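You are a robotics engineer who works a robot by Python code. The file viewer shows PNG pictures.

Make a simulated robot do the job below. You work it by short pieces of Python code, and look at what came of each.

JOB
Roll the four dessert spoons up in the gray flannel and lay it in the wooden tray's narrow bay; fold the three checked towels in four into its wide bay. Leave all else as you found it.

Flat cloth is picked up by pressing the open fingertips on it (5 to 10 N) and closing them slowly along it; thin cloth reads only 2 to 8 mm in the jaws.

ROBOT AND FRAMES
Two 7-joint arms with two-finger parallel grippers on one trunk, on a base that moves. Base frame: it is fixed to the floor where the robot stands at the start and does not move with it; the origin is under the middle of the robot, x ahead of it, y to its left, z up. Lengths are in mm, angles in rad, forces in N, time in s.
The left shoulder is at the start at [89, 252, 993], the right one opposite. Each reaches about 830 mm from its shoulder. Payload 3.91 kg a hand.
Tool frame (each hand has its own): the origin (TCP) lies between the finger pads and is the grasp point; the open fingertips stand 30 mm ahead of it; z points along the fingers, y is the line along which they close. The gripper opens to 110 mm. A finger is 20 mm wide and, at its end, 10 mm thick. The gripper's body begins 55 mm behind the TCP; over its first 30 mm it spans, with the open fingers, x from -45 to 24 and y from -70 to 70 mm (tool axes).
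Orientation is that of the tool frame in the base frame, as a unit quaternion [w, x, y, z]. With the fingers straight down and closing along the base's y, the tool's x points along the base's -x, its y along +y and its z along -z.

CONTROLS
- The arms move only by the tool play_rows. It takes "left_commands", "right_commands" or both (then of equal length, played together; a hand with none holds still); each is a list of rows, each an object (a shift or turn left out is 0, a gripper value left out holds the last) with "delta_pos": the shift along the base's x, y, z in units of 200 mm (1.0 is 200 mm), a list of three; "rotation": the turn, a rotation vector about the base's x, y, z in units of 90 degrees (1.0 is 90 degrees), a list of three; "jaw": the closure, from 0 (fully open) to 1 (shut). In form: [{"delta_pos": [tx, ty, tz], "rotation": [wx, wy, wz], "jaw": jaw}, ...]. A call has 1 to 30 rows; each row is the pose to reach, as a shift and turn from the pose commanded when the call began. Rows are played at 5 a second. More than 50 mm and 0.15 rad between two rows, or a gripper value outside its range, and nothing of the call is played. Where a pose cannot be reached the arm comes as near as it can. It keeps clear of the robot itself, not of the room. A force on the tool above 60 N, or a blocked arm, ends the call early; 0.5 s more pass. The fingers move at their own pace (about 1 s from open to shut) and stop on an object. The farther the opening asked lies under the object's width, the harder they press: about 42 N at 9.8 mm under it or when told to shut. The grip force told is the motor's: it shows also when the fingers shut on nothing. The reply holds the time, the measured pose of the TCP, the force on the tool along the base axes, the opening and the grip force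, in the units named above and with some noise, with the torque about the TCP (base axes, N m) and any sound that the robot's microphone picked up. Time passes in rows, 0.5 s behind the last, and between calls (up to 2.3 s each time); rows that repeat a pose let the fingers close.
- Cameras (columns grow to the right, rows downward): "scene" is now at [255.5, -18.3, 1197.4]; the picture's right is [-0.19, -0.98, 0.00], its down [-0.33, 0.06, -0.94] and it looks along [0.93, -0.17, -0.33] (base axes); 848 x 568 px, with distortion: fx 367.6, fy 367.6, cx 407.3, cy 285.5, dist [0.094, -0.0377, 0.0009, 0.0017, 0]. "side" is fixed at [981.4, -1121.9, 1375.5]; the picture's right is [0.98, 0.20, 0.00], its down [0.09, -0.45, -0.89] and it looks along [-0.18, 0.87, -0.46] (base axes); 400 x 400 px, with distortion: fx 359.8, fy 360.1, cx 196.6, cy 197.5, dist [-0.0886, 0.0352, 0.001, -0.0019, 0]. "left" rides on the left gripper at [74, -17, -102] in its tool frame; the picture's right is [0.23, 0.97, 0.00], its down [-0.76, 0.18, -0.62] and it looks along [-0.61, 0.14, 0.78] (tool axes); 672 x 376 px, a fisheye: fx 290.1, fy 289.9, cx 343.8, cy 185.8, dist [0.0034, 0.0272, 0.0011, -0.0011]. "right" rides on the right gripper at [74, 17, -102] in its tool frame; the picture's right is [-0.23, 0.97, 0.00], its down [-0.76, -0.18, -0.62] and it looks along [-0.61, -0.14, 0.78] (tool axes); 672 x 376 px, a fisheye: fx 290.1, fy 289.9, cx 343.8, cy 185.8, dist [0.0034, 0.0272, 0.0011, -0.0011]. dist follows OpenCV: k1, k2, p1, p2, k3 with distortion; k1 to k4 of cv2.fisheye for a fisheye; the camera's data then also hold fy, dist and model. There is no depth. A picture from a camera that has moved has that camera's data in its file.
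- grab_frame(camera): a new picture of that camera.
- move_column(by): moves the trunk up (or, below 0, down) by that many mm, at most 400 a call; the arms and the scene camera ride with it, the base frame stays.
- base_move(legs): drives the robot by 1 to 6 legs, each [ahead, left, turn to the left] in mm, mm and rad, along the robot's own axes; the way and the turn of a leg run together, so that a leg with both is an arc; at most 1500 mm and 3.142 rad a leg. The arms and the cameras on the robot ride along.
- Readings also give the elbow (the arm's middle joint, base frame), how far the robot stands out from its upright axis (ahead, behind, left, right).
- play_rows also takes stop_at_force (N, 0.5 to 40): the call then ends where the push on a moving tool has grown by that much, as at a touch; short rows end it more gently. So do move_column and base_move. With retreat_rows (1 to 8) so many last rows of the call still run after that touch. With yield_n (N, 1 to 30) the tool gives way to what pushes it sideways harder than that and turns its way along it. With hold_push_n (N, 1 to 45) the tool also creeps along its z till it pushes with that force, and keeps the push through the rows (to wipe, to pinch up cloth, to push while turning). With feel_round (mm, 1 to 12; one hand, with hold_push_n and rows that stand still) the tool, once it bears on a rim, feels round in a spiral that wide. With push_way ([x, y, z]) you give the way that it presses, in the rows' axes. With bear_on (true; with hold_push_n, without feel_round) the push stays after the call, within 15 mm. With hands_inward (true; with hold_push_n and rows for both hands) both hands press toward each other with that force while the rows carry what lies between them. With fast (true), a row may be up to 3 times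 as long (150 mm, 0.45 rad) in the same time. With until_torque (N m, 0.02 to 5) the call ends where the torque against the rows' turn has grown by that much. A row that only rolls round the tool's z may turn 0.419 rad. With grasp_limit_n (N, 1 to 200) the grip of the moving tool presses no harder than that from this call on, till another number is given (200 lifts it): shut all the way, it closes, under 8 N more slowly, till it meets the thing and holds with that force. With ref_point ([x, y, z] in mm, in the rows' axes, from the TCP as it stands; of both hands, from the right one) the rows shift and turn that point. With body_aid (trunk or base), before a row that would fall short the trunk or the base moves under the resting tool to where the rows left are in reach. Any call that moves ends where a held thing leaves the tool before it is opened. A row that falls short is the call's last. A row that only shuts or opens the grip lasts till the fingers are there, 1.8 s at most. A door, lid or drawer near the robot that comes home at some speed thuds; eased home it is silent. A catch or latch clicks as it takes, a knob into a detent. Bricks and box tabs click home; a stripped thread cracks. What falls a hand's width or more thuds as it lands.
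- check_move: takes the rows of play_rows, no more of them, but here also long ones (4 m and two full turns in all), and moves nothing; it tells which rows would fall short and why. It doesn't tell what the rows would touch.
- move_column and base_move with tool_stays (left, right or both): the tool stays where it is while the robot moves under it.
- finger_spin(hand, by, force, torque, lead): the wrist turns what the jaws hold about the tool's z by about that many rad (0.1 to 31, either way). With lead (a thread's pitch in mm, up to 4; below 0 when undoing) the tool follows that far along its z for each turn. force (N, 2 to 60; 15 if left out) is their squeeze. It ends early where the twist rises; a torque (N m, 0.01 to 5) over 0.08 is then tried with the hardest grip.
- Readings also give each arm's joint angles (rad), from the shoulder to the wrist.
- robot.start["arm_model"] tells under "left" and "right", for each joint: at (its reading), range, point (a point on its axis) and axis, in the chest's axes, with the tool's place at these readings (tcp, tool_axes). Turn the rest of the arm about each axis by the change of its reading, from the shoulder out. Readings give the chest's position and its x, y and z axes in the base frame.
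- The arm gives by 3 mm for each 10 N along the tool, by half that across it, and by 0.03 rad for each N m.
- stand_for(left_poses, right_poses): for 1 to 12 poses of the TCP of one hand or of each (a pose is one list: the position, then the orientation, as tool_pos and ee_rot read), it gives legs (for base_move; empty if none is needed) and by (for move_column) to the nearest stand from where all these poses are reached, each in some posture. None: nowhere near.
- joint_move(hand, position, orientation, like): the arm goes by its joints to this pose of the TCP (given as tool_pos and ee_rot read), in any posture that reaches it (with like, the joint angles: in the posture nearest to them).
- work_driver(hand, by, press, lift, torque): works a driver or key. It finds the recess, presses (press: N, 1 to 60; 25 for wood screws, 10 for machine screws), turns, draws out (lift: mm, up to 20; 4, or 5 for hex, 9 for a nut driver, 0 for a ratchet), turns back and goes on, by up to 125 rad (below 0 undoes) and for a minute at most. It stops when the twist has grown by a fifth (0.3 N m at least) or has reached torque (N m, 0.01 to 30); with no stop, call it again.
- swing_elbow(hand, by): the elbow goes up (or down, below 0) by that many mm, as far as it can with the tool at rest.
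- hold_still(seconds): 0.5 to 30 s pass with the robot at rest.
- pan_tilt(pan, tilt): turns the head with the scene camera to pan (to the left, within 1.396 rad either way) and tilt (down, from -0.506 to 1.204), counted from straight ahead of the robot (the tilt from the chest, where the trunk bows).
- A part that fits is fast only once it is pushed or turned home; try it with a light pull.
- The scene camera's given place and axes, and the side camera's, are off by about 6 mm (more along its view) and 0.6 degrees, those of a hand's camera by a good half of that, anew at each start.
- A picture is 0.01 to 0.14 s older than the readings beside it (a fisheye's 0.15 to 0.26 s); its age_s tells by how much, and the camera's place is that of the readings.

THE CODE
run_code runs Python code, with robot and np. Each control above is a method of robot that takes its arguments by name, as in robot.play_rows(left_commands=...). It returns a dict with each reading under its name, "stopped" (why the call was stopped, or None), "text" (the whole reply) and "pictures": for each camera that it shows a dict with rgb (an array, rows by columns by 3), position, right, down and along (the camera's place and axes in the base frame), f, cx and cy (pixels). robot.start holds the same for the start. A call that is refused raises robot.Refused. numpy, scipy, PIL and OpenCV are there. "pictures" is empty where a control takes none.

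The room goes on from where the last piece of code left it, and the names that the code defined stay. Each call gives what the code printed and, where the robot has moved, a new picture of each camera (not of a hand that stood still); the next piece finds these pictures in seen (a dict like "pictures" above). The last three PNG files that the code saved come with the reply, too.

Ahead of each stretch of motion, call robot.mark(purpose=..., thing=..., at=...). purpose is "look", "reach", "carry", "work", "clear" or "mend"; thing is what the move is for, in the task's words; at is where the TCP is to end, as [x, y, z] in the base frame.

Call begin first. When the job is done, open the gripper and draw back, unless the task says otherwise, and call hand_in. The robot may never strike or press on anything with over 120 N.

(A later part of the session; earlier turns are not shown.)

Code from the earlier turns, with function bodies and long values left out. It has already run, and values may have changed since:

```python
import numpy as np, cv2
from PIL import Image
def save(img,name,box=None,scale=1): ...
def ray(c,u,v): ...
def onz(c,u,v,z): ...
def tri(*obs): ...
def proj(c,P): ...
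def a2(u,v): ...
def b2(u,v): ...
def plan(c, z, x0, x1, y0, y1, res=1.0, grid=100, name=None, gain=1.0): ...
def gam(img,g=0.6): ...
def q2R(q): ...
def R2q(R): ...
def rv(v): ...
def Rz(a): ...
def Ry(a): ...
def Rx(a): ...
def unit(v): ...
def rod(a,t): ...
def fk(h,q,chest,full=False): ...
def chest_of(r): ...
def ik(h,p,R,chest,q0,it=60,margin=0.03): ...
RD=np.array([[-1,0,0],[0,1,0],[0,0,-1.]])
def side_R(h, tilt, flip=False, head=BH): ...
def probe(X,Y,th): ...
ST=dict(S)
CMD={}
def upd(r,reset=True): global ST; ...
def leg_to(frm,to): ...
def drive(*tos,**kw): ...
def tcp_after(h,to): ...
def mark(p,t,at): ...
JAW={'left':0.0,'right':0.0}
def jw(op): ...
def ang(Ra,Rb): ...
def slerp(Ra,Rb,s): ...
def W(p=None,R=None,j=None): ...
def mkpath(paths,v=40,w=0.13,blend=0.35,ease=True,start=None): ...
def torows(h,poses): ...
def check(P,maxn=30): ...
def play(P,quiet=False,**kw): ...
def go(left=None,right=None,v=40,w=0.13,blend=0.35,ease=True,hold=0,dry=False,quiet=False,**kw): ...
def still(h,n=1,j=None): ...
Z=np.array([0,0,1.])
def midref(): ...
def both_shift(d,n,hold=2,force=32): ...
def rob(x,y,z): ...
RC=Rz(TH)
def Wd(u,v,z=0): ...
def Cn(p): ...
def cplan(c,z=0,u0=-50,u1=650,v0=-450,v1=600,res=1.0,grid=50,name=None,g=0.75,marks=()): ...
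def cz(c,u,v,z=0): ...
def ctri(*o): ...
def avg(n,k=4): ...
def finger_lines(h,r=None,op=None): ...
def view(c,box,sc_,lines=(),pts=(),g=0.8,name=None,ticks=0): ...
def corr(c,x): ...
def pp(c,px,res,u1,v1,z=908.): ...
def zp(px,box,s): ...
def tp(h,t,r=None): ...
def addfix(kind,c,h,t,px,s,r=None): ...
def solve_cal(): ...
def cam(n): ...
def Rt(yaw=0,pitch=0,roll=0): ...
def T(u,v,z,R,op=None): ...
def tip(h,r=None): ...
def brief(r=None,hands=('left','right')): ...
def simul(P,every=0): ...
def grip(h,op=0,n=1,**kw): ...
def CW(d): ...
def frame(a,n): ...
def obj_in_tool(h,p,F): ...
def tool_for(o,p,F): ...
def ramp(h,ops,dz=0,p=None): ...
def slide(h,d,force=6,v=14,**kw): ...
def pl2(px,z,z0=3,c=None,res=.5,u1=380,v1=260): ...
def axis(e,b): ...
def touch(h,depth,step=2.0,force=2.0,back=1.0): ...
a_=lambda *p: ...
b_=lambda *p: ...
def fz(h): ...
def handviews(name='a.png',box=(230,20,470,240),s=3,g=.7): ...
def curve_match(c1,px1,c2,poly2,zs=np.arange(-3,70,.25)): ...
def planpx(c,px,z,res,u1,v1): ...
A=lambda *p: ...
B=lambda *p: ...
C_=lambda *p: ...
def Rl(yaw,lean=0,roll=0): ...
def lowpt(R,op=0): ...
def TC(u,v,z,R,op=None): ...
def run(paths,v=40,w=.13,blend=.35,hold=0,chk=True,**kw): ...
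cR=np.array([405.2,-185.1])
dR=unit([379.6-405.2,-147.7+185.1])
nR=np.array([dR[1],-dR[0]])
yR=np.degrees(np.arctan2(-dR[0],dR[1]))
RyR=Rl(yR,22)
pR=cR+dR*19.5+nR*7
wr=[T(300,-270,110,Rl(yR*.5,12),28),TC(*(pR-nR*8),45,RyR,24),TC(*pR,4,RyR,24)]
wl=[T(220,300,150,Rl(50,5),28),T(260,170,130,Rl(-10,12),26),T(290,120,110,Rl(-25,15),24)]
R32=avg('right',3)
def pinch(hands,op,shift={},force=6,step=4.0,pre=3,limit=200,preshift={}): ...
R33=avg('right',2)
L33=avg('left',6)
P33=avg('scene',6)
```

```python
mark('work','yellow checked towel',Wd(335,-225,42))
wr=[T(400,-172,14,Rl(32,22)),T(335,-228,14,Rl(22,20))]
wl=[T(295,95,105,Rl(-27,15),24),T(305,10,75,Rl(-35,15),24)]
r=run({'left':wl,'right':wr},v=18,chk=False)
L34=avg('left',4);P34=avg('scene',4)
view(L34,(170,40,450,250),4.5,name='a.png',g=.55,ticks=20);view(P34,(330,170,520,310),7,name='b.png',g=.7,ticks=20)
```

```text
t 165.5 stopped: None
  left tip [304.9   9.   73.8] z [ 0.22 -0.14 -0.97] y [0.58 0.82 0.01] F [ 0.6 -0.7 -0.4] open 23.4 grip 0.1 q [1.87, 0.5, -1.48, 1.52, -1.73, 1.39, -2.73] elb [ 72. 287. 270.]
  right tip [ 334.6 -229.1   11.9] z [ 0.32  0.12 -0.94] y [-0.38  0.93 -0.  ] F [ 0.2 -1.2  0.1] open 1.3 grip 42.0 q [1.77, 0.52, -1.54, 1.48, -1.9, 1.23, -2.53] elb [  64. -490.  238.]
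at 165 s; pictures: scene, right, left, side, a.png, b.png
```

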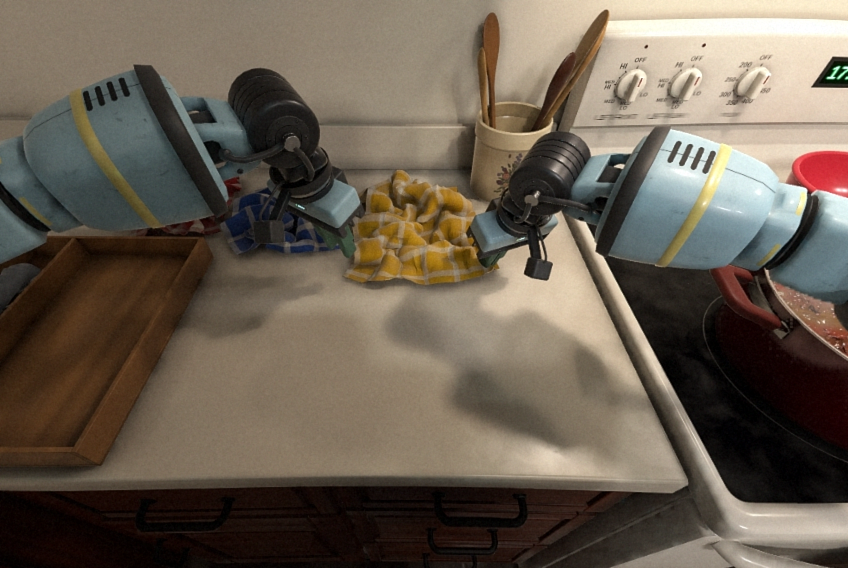

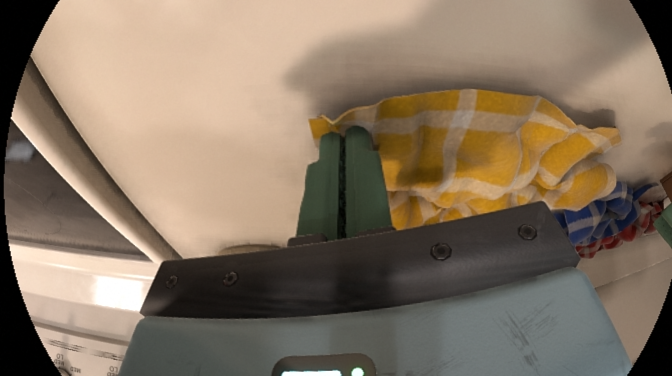

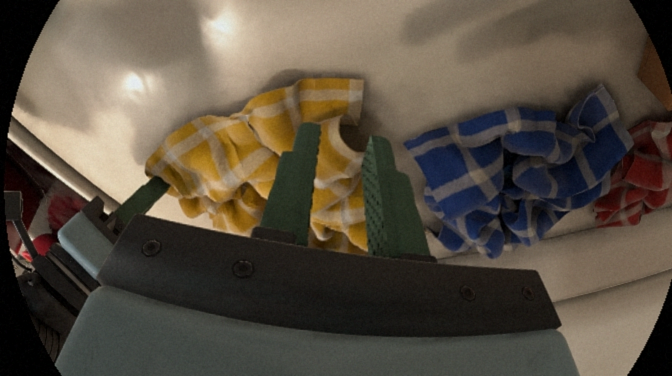

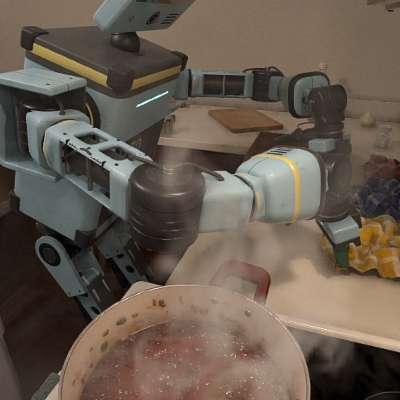

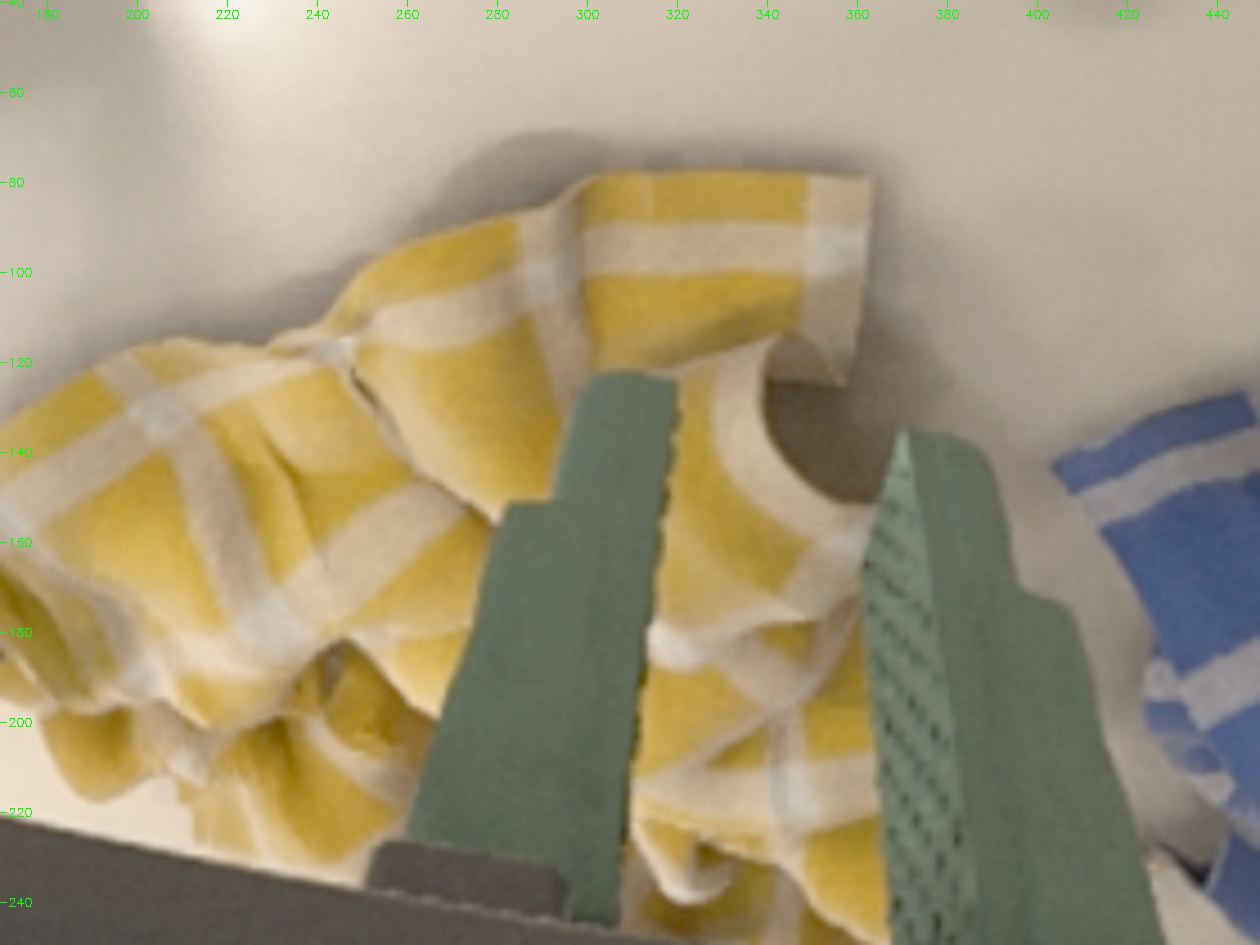

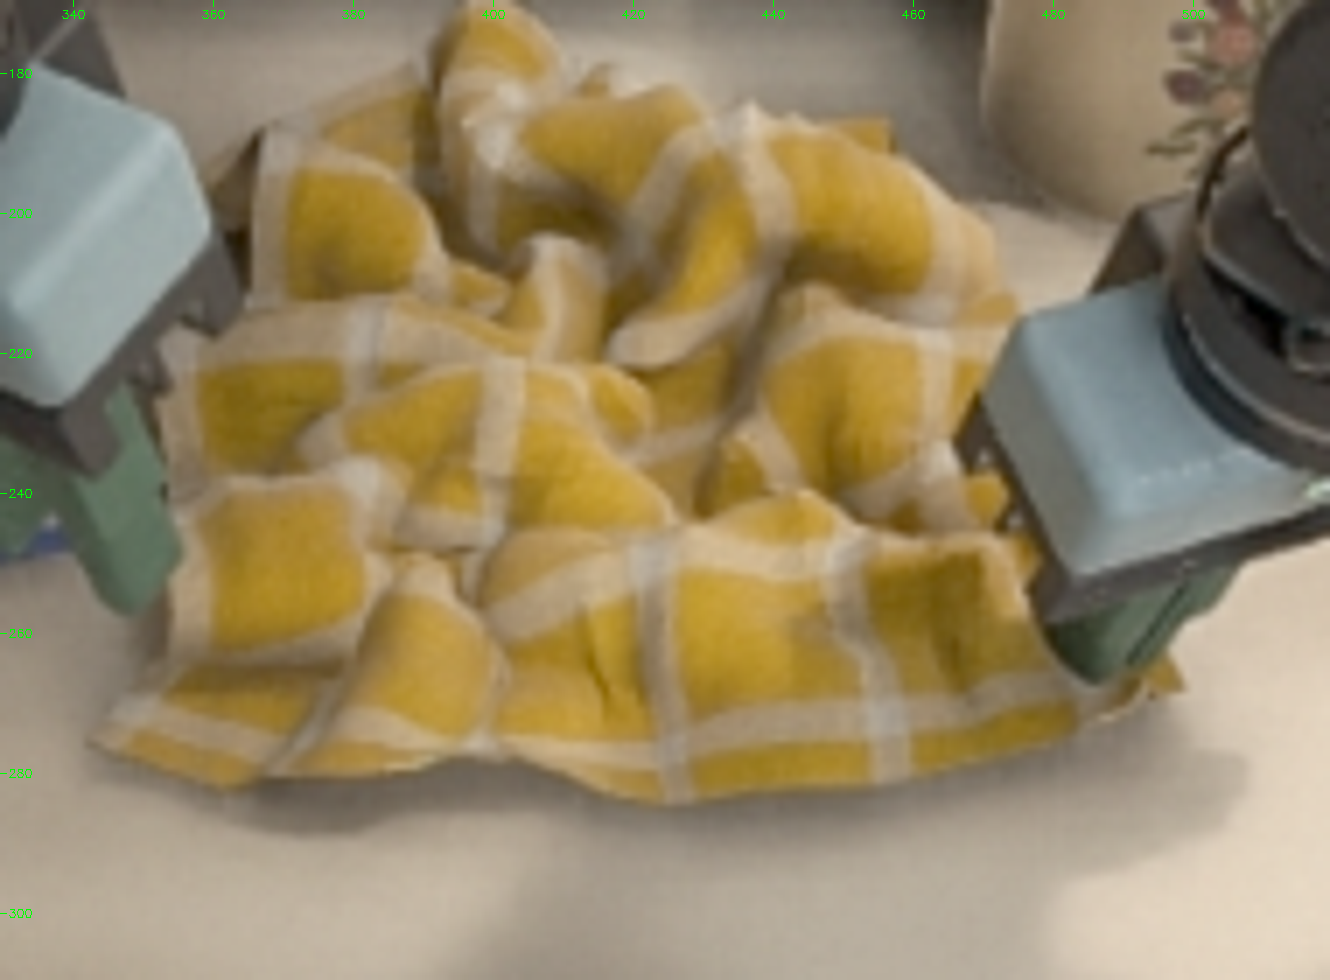

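```python
A=lambda *p:(L34,*zp(p,(170,40),4.5));B=lambda *p:(P34,*zp(p,(330,170),7))
c1,e1=ctri(A(872,177),B(88,742));c2,e2=ctri(A(650,172),B(235,790));print(c1,e1,c2,e2,cz(*A(872,177),1.5),cz(*A(650,172),1.5))
def corner_plan(c,d,hand,op=24,lean=15,inset=4,over=6.5):
    """c corner, d unit along the near edge (inward); returns contact-line middle and orientation"""
    c=np.array(c[:2],float);d=unit(d[:2]);y=d if hand=='right' else -d
    n=np.array([y[1],-y[0]]);yaw=np.degrees(np.arctan2(-y[0],y[1]))
    return c+d*(over+op/2+.5)+n*inset,Rl(yaw,lean),n,d,yaw
ca,cb=cz(*A(872,177),c1[2]),cz(*A(650,172),c2[2])
pL,RyL,nL,dL,yL=corner_plan(ca,cb-ca,'left');print(pL,yL)
mark('reach','yellow checked towel',Wd(*pL,34))
r=run({'left':[TC(*(pL-nL*4),30,RyL,24),TC(*pL,4.5,RyL,24)]},v=20,chk=False)
L35=avg('left',2);view(L35,(200,40,520,260),4,name='a.png',g=.55)
```

```text
[315.5  17.5  -1.5] [0.1, 0.1] [305.5 -18.1  -8.3] [0.3, 0.3] [313.8  18.1   1.5] [300.2 -14.1   1.5]
[314.08222318  -1.85707503] -16.372013329530127
t 166.8 stopped: None
  left tip [322.8  -5.3   6.6] z [ 0.25 -0.07 -0.97] y [0.29 0.96 0.01] F [ 0.4 -0.8 -0.8] open 23.4 grip 0.1 q [1.8, 0.39, -1.57, 1.41, -1.86, 1.31, -2.39] elb [ 81. 255. 243.]
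at 167 s; pictures: scene, left, side, a.png
```

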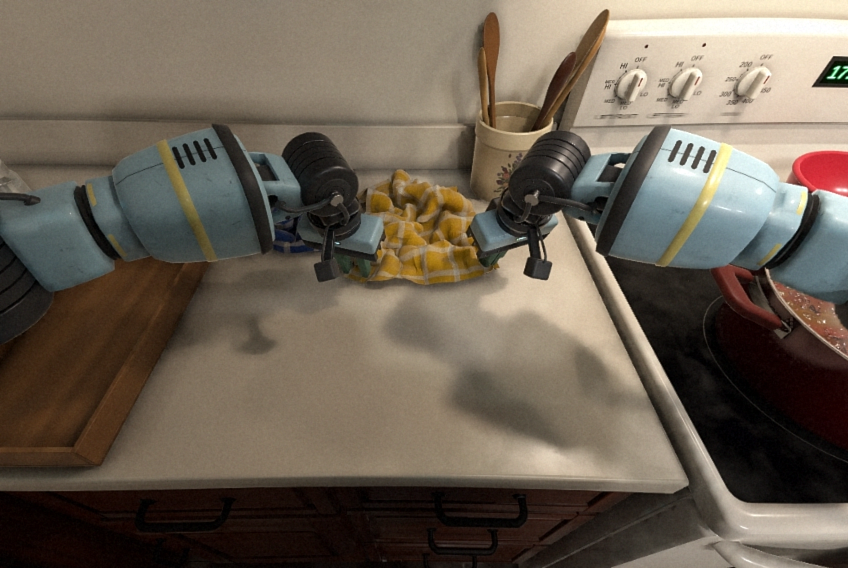

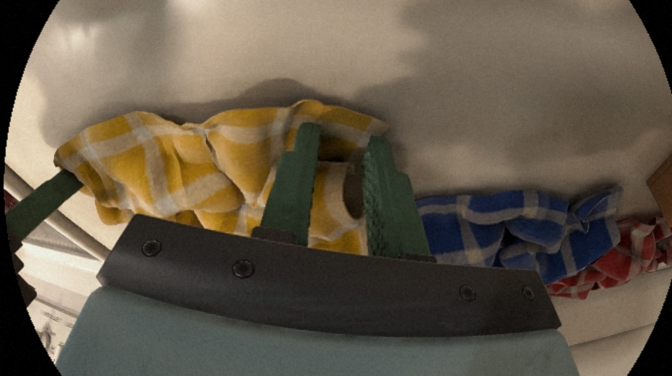

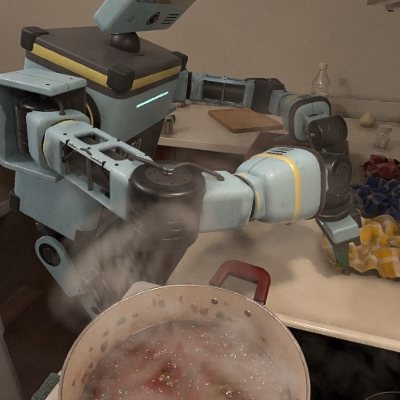

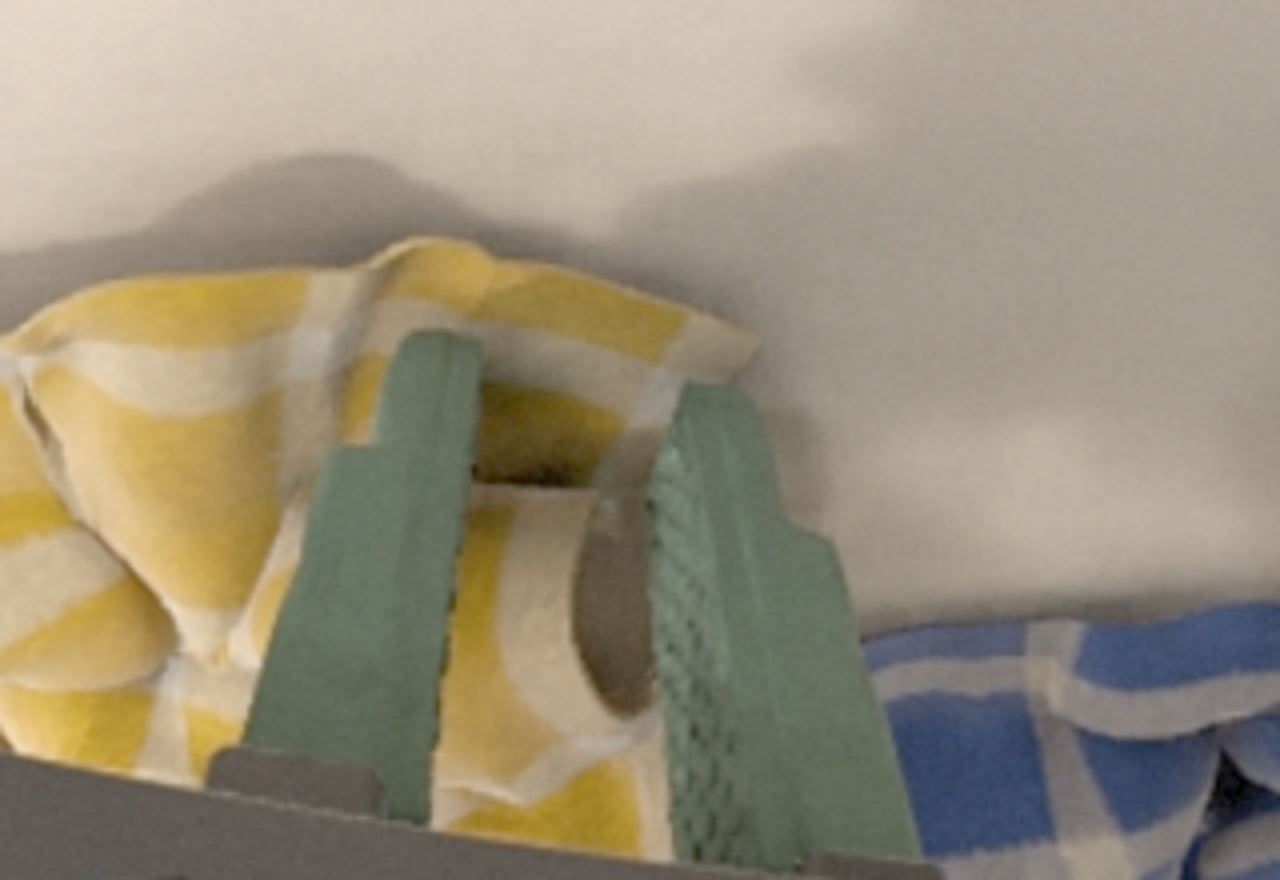

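```python
mark('work','yellow checked towel',Wd(*pL,33))
r=pinch(('left',),24,preshift={'left':[*(-5*nL+0.5*dL),0]})
L36=avg('left',2);view(L36,(200,40,520,260),4,name='a.png',g=.55)
print(np.linalg.norm(tip('left')-tip('right')))
```

```text
t 170.6 stopped: None
  left tip [318.2  -4.4   4.1] z [ 0.25 -0.08 -0.96] y [ 0.29  0.96 -0.  ] F [ 0.6 -0.7  6.6] open 0.0 grip 32.9 q [1.79, 0.41, -1.57, 1.44, -1.87, 1.3, -2.37] elb [ 79. 260. 242.]
225.21256625685876
at 171 s; pictures: scene, left, side, a.png
```

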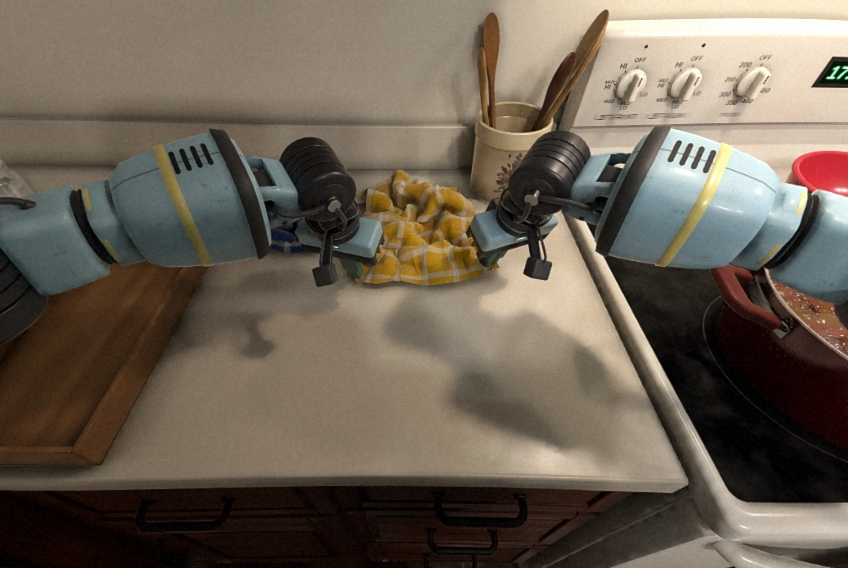

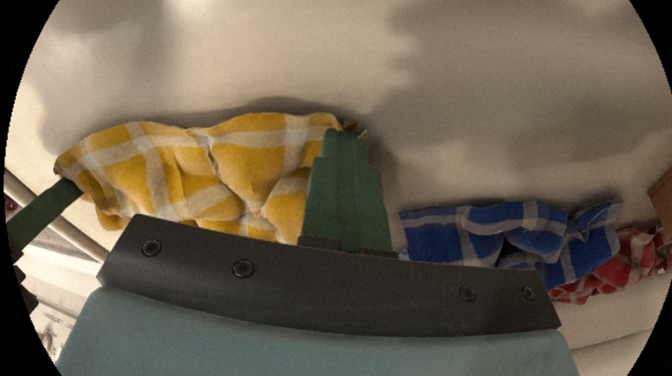

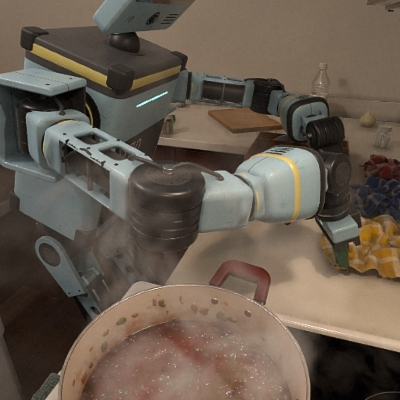

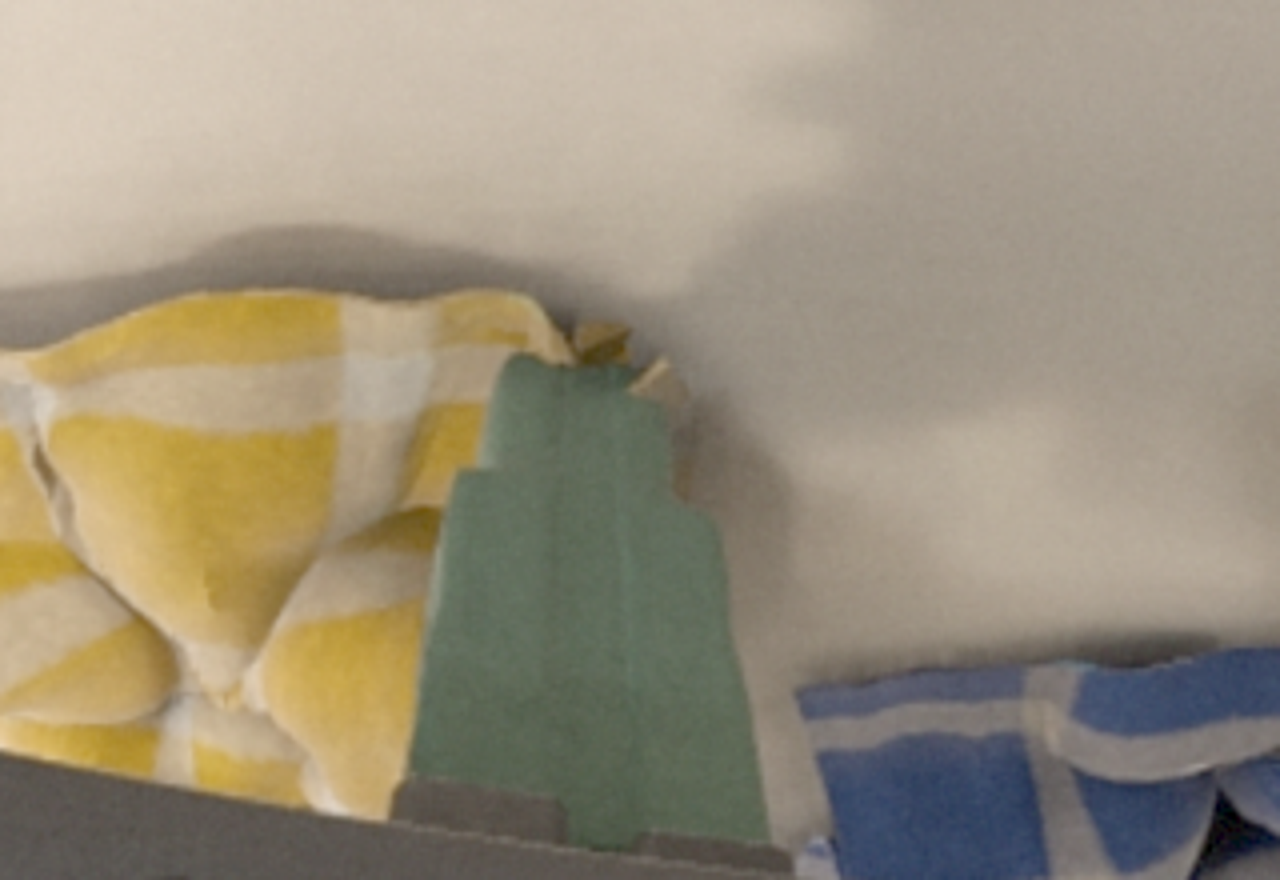

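```python
mark('work','yellow checked towel',Wd(305,-2,60))
r=run({'left':[T(305,-2,32,Rl(-12,15))],'right':[T(320,-230,32,Rl(14,18))]},v=14,chk=False)
handviews(box=(200,40,480,260),s=2.5,g=.6)
```

```text
t 171.9 stopped: None
  left tip [304.5  -2.   30.8] z [ 0.25 -0.05 -0.97] y [0.2  0.98 0.  ] F [ 0.4 -0.9 -0.6] open 0.0 grip 32.1 q [1.83, 0.43, -1.56, 1.51, -1.86, 1.38, -2.24] elb [ 79. 266. 256.]
  right tip [ 320.1 -230.9   30. ] z [ 0.3   0.07 -0.95] y [-0.24  0.97  0.  ] F [-0.2 -1.1  0.2] open 1.3 grip 41.6 q [1.8, 0.53, -1.53, 1.54, -1.89, 1.33, -2.34] elb [  65. -491.  248.]
at 172 s; pictures: scene, right, left, side, a.png
```

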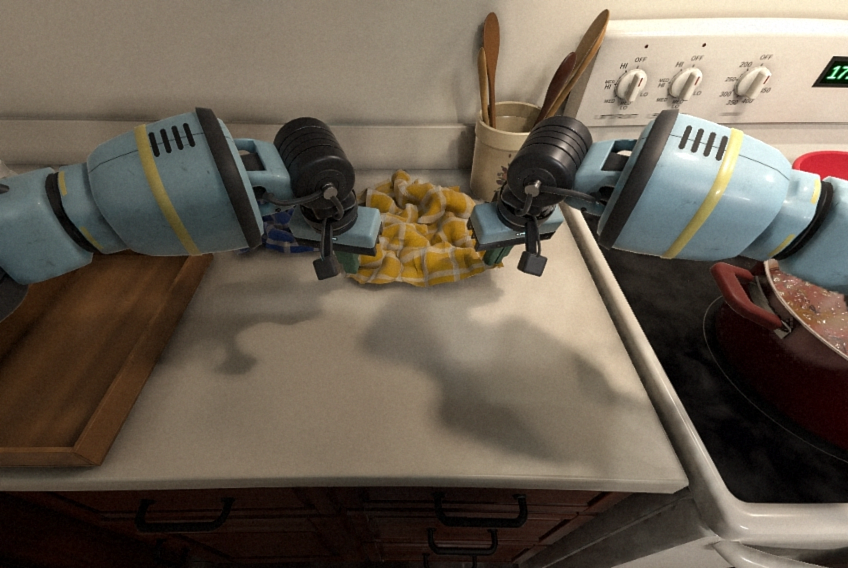

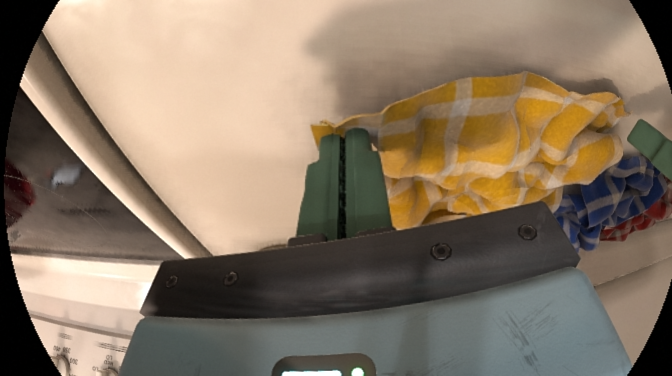

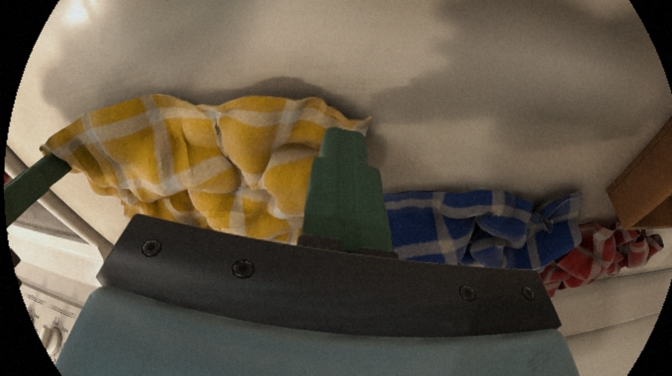

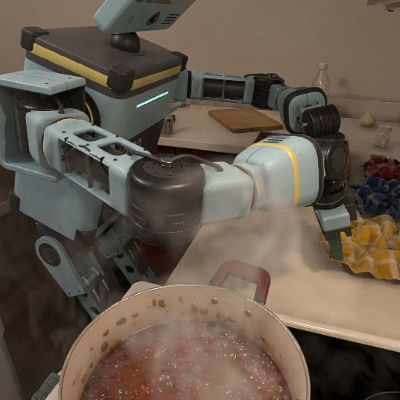

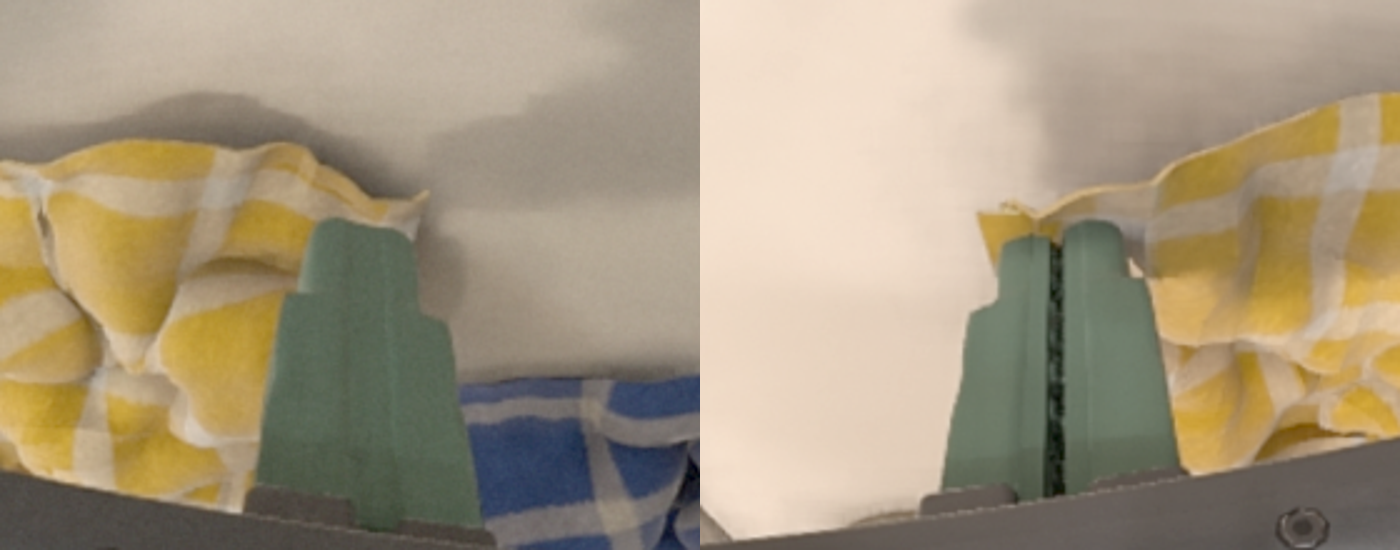

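```python
L37=avg('left',4);P37=avg('scene',4);R37=avg('right',3)
Image.fromarray(np.hstack([cplan(c,z=3,u0=260,u1=380,v0=-90,v1=50,res=.3,grid=20,g=g_) for c,g_ in ((L37,.55),(P37,.7),(R37,1))])).save('a.png')
```

```text
at 172 s; pictures: a.png
```

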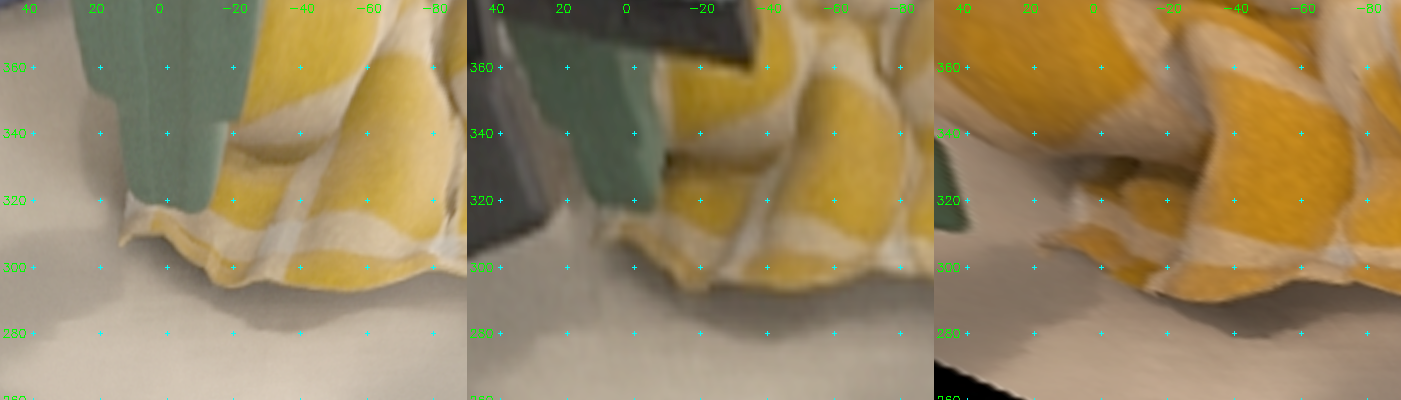

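```python
mark('mend','yellow checked towel',Wd(306,-10.5,32))
r=run({'left':[T(306,-10,22,Rl(-15),30),T(306,-10.5,5,Rl(-15),30)]},v=14,chk=False,quiet=True)
L38=avg('left',2)
r=pinch(('left',),30,step=4.3)
L39=avg('left',2);Image.fromarray(np.hstack([view(L38,(230,60,470,260),3,g=.55),view(L39,(230,60,470,260),3,g=.55)])).save('a.png')
```

```text
t 181.7 stopped: None
  left tip [305.9 -10.8   1.3] z [ 0. -0. -1.] y [0.26 0.97 0.  ] F [-0.4 -1.2  6.5] open 2.2 grip 42.0 q [1.8, 0.26, -1.56, 1.15, -1.67, 1.51, -2.5] elb [ 92. 210. 243.]
at 182 s; pictures: scene, left, side, a.png
```

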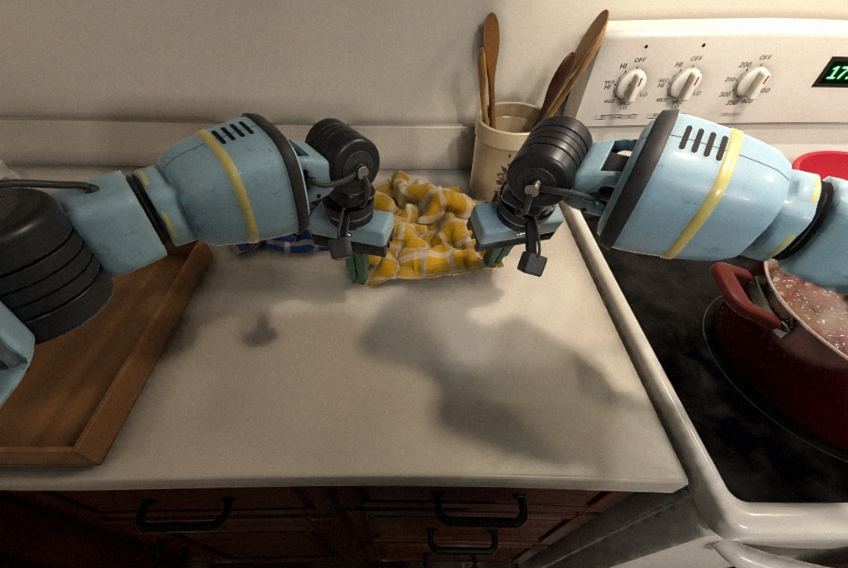

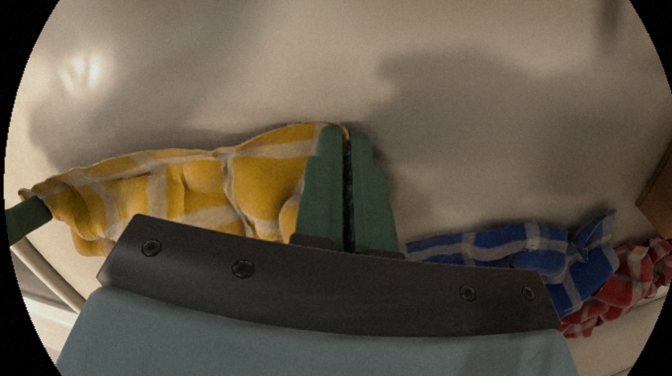

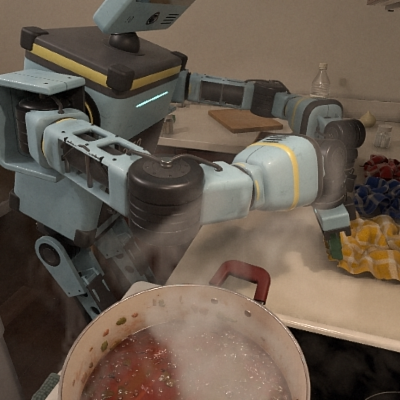

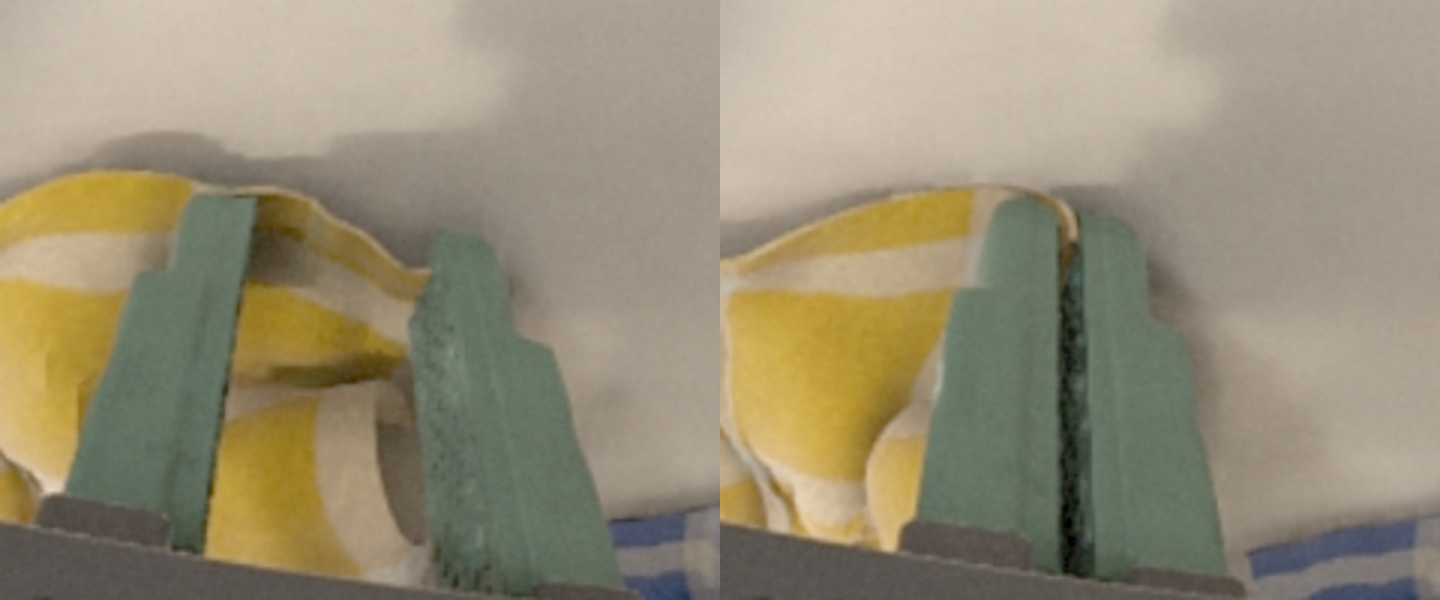

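```python
VC=-98;HS=112
wl=[T(285,-2,45,Rl(-8,6)),T(225,VC+HS,160,Rl(0,22)),T(200,VC+HS,330,Rl(0,45))]
wr=[T(290,-226,50,Rl(8,18)),T(225,VC-HS,160,Rl(0,25)),T(200,VC-HS,330,Rl(0,45))]
mark('work','yellow checked towel',wr[-1][0])
r=run({'left':wl,'right':wr},v=32,hold=3)
P40=avg('scene',3);view(P40,(230,0,620,420),2.8,name='a.png',g=.7)
view(avg('side',4),(200,40,400,280),4.5,name='b.png')
```

```text
check 16 rows: every row is in reach
t 185.0 stopped: None
  left tip [199.5  14.4 328.9] z [ 0.7   0.   -0.71] y [-0.  1.  0.] F [ 0.9 -0.8 -2. ] open 2.2 grip 41.8 q [2.32, 0.58, -1.32, 2.09, -1.83, 1.76, -1.69] elb [ 33. 311. 404.]
  right tip [ 199.2 -210.6  328.5] z [ 0.71 -0.   -0.71] y [0. 1. 0.] F [ 0.1 -1.1 -0.3] open 1.3 grip 42.4 q [2.33, 0.59, -1.34, 2.1, -1.83, 1.74, -1.68] elb [  30. -509.  407.]
at 186 s; pictures: scene, right, left, side, a.png, b.png
```

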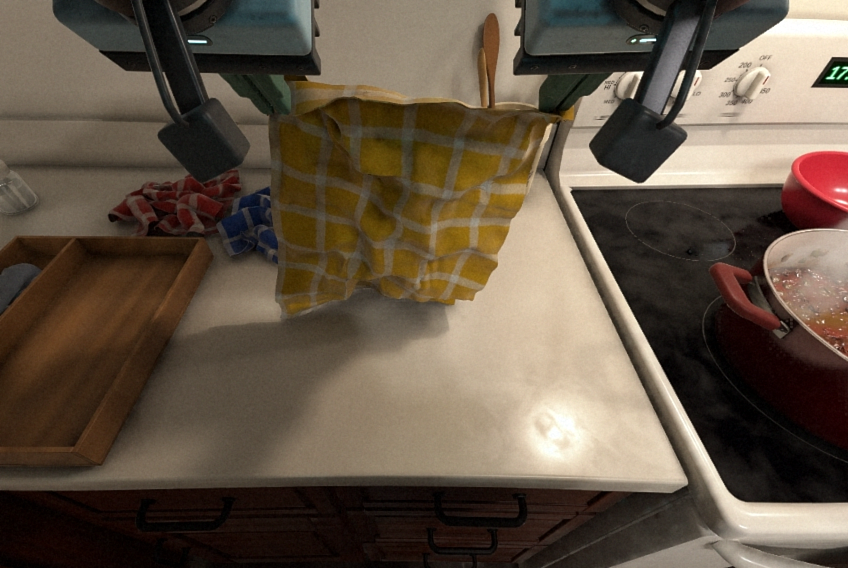

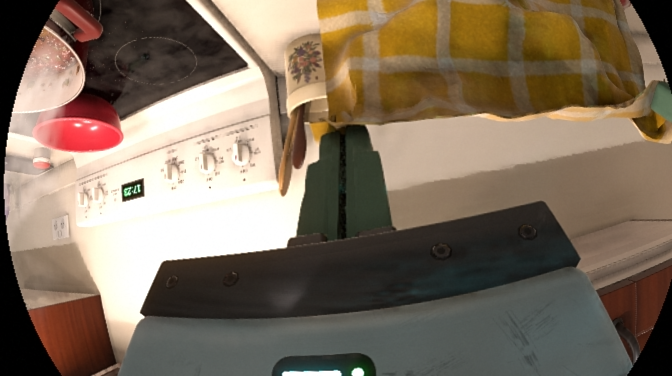

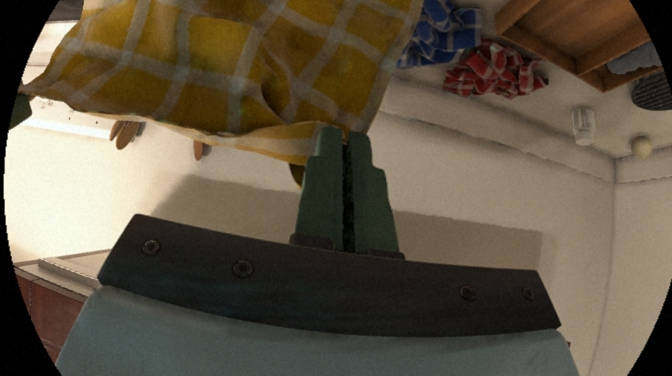

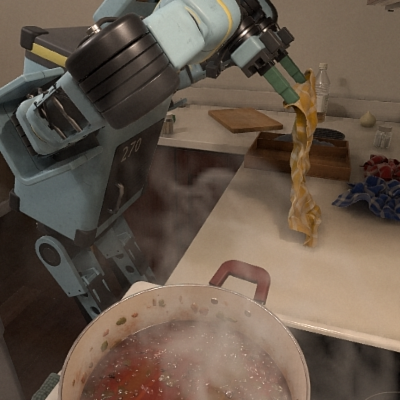

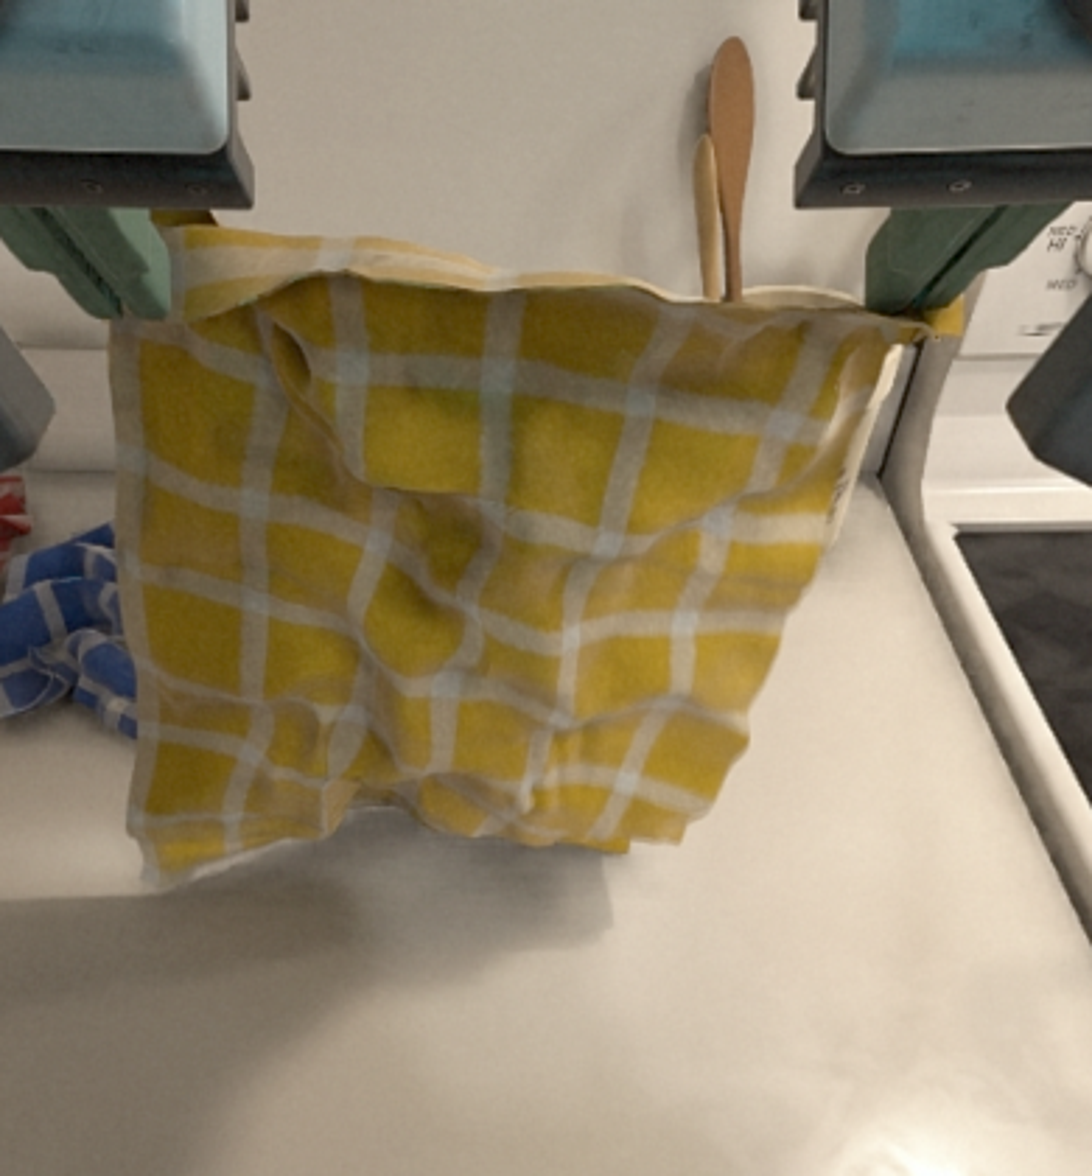

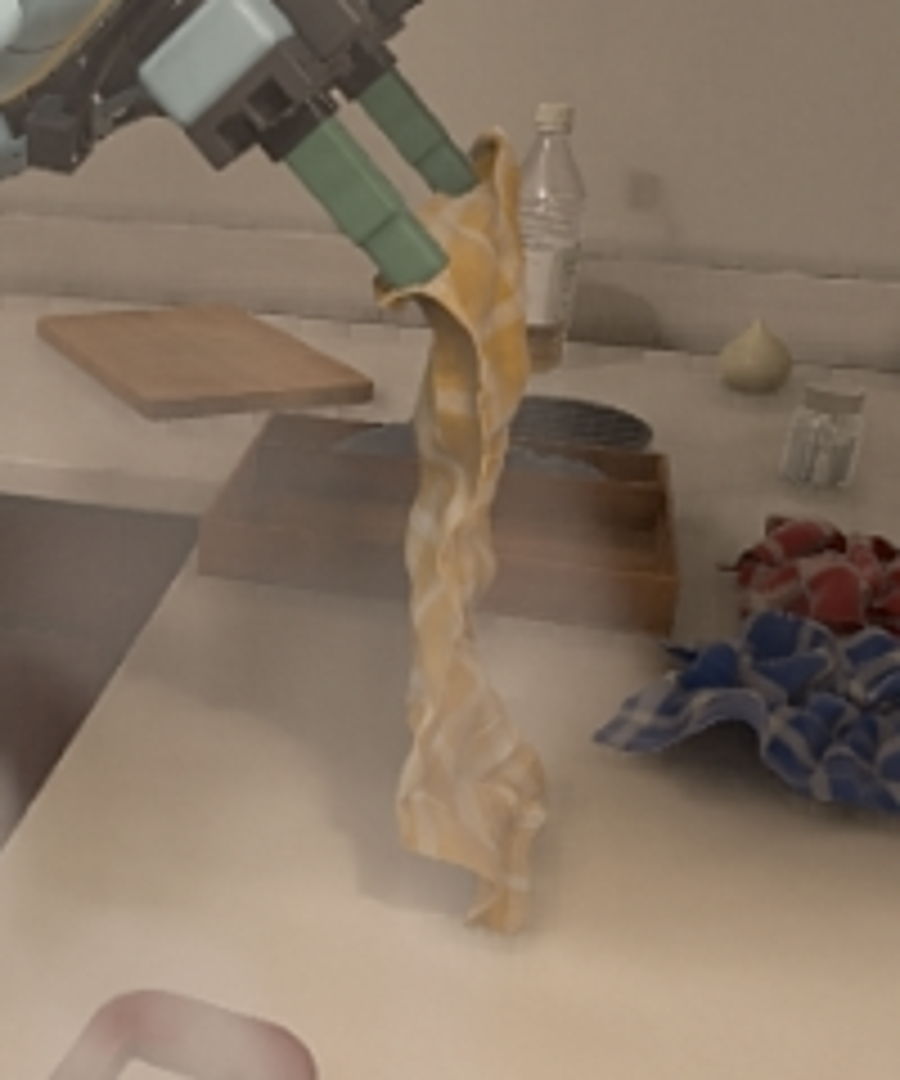

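```python
sd7=avg('side',4);P40=avg('scene',4)
A=lambda *p:(P40,*zp(p,(230,0),2.8));B=lambda *p:(sd7,*zp(p,(200,40),4.5))
print('BL',ctri(A(143,882),B(402,845)),'BR',ctri(A(630,852),B(470,918)),ctri(A(680,842),B(520,930)))
view(P40,(260,230,510,340),5,name='a.png',g=.6)
view(sd7,(275,180,335,260),12,name='b.png')
print(finger_lines('left')[0])
```

```text
BL (array([237.9, 102.1, -78.6]), [47.4, 47.4]) BR (array([ 252.4, -167.2,    3.1]), [2.3, 2.3]) (array([ 267.6, -192.7,    9.6]), [13.1, 13.1])
(array([1056.99258155, -237.72431799, 1248.41009829]), array([1042.82795538, -236.02444527, 1234.39318715]))
at 186 s; pictures: a.png, b.png
```

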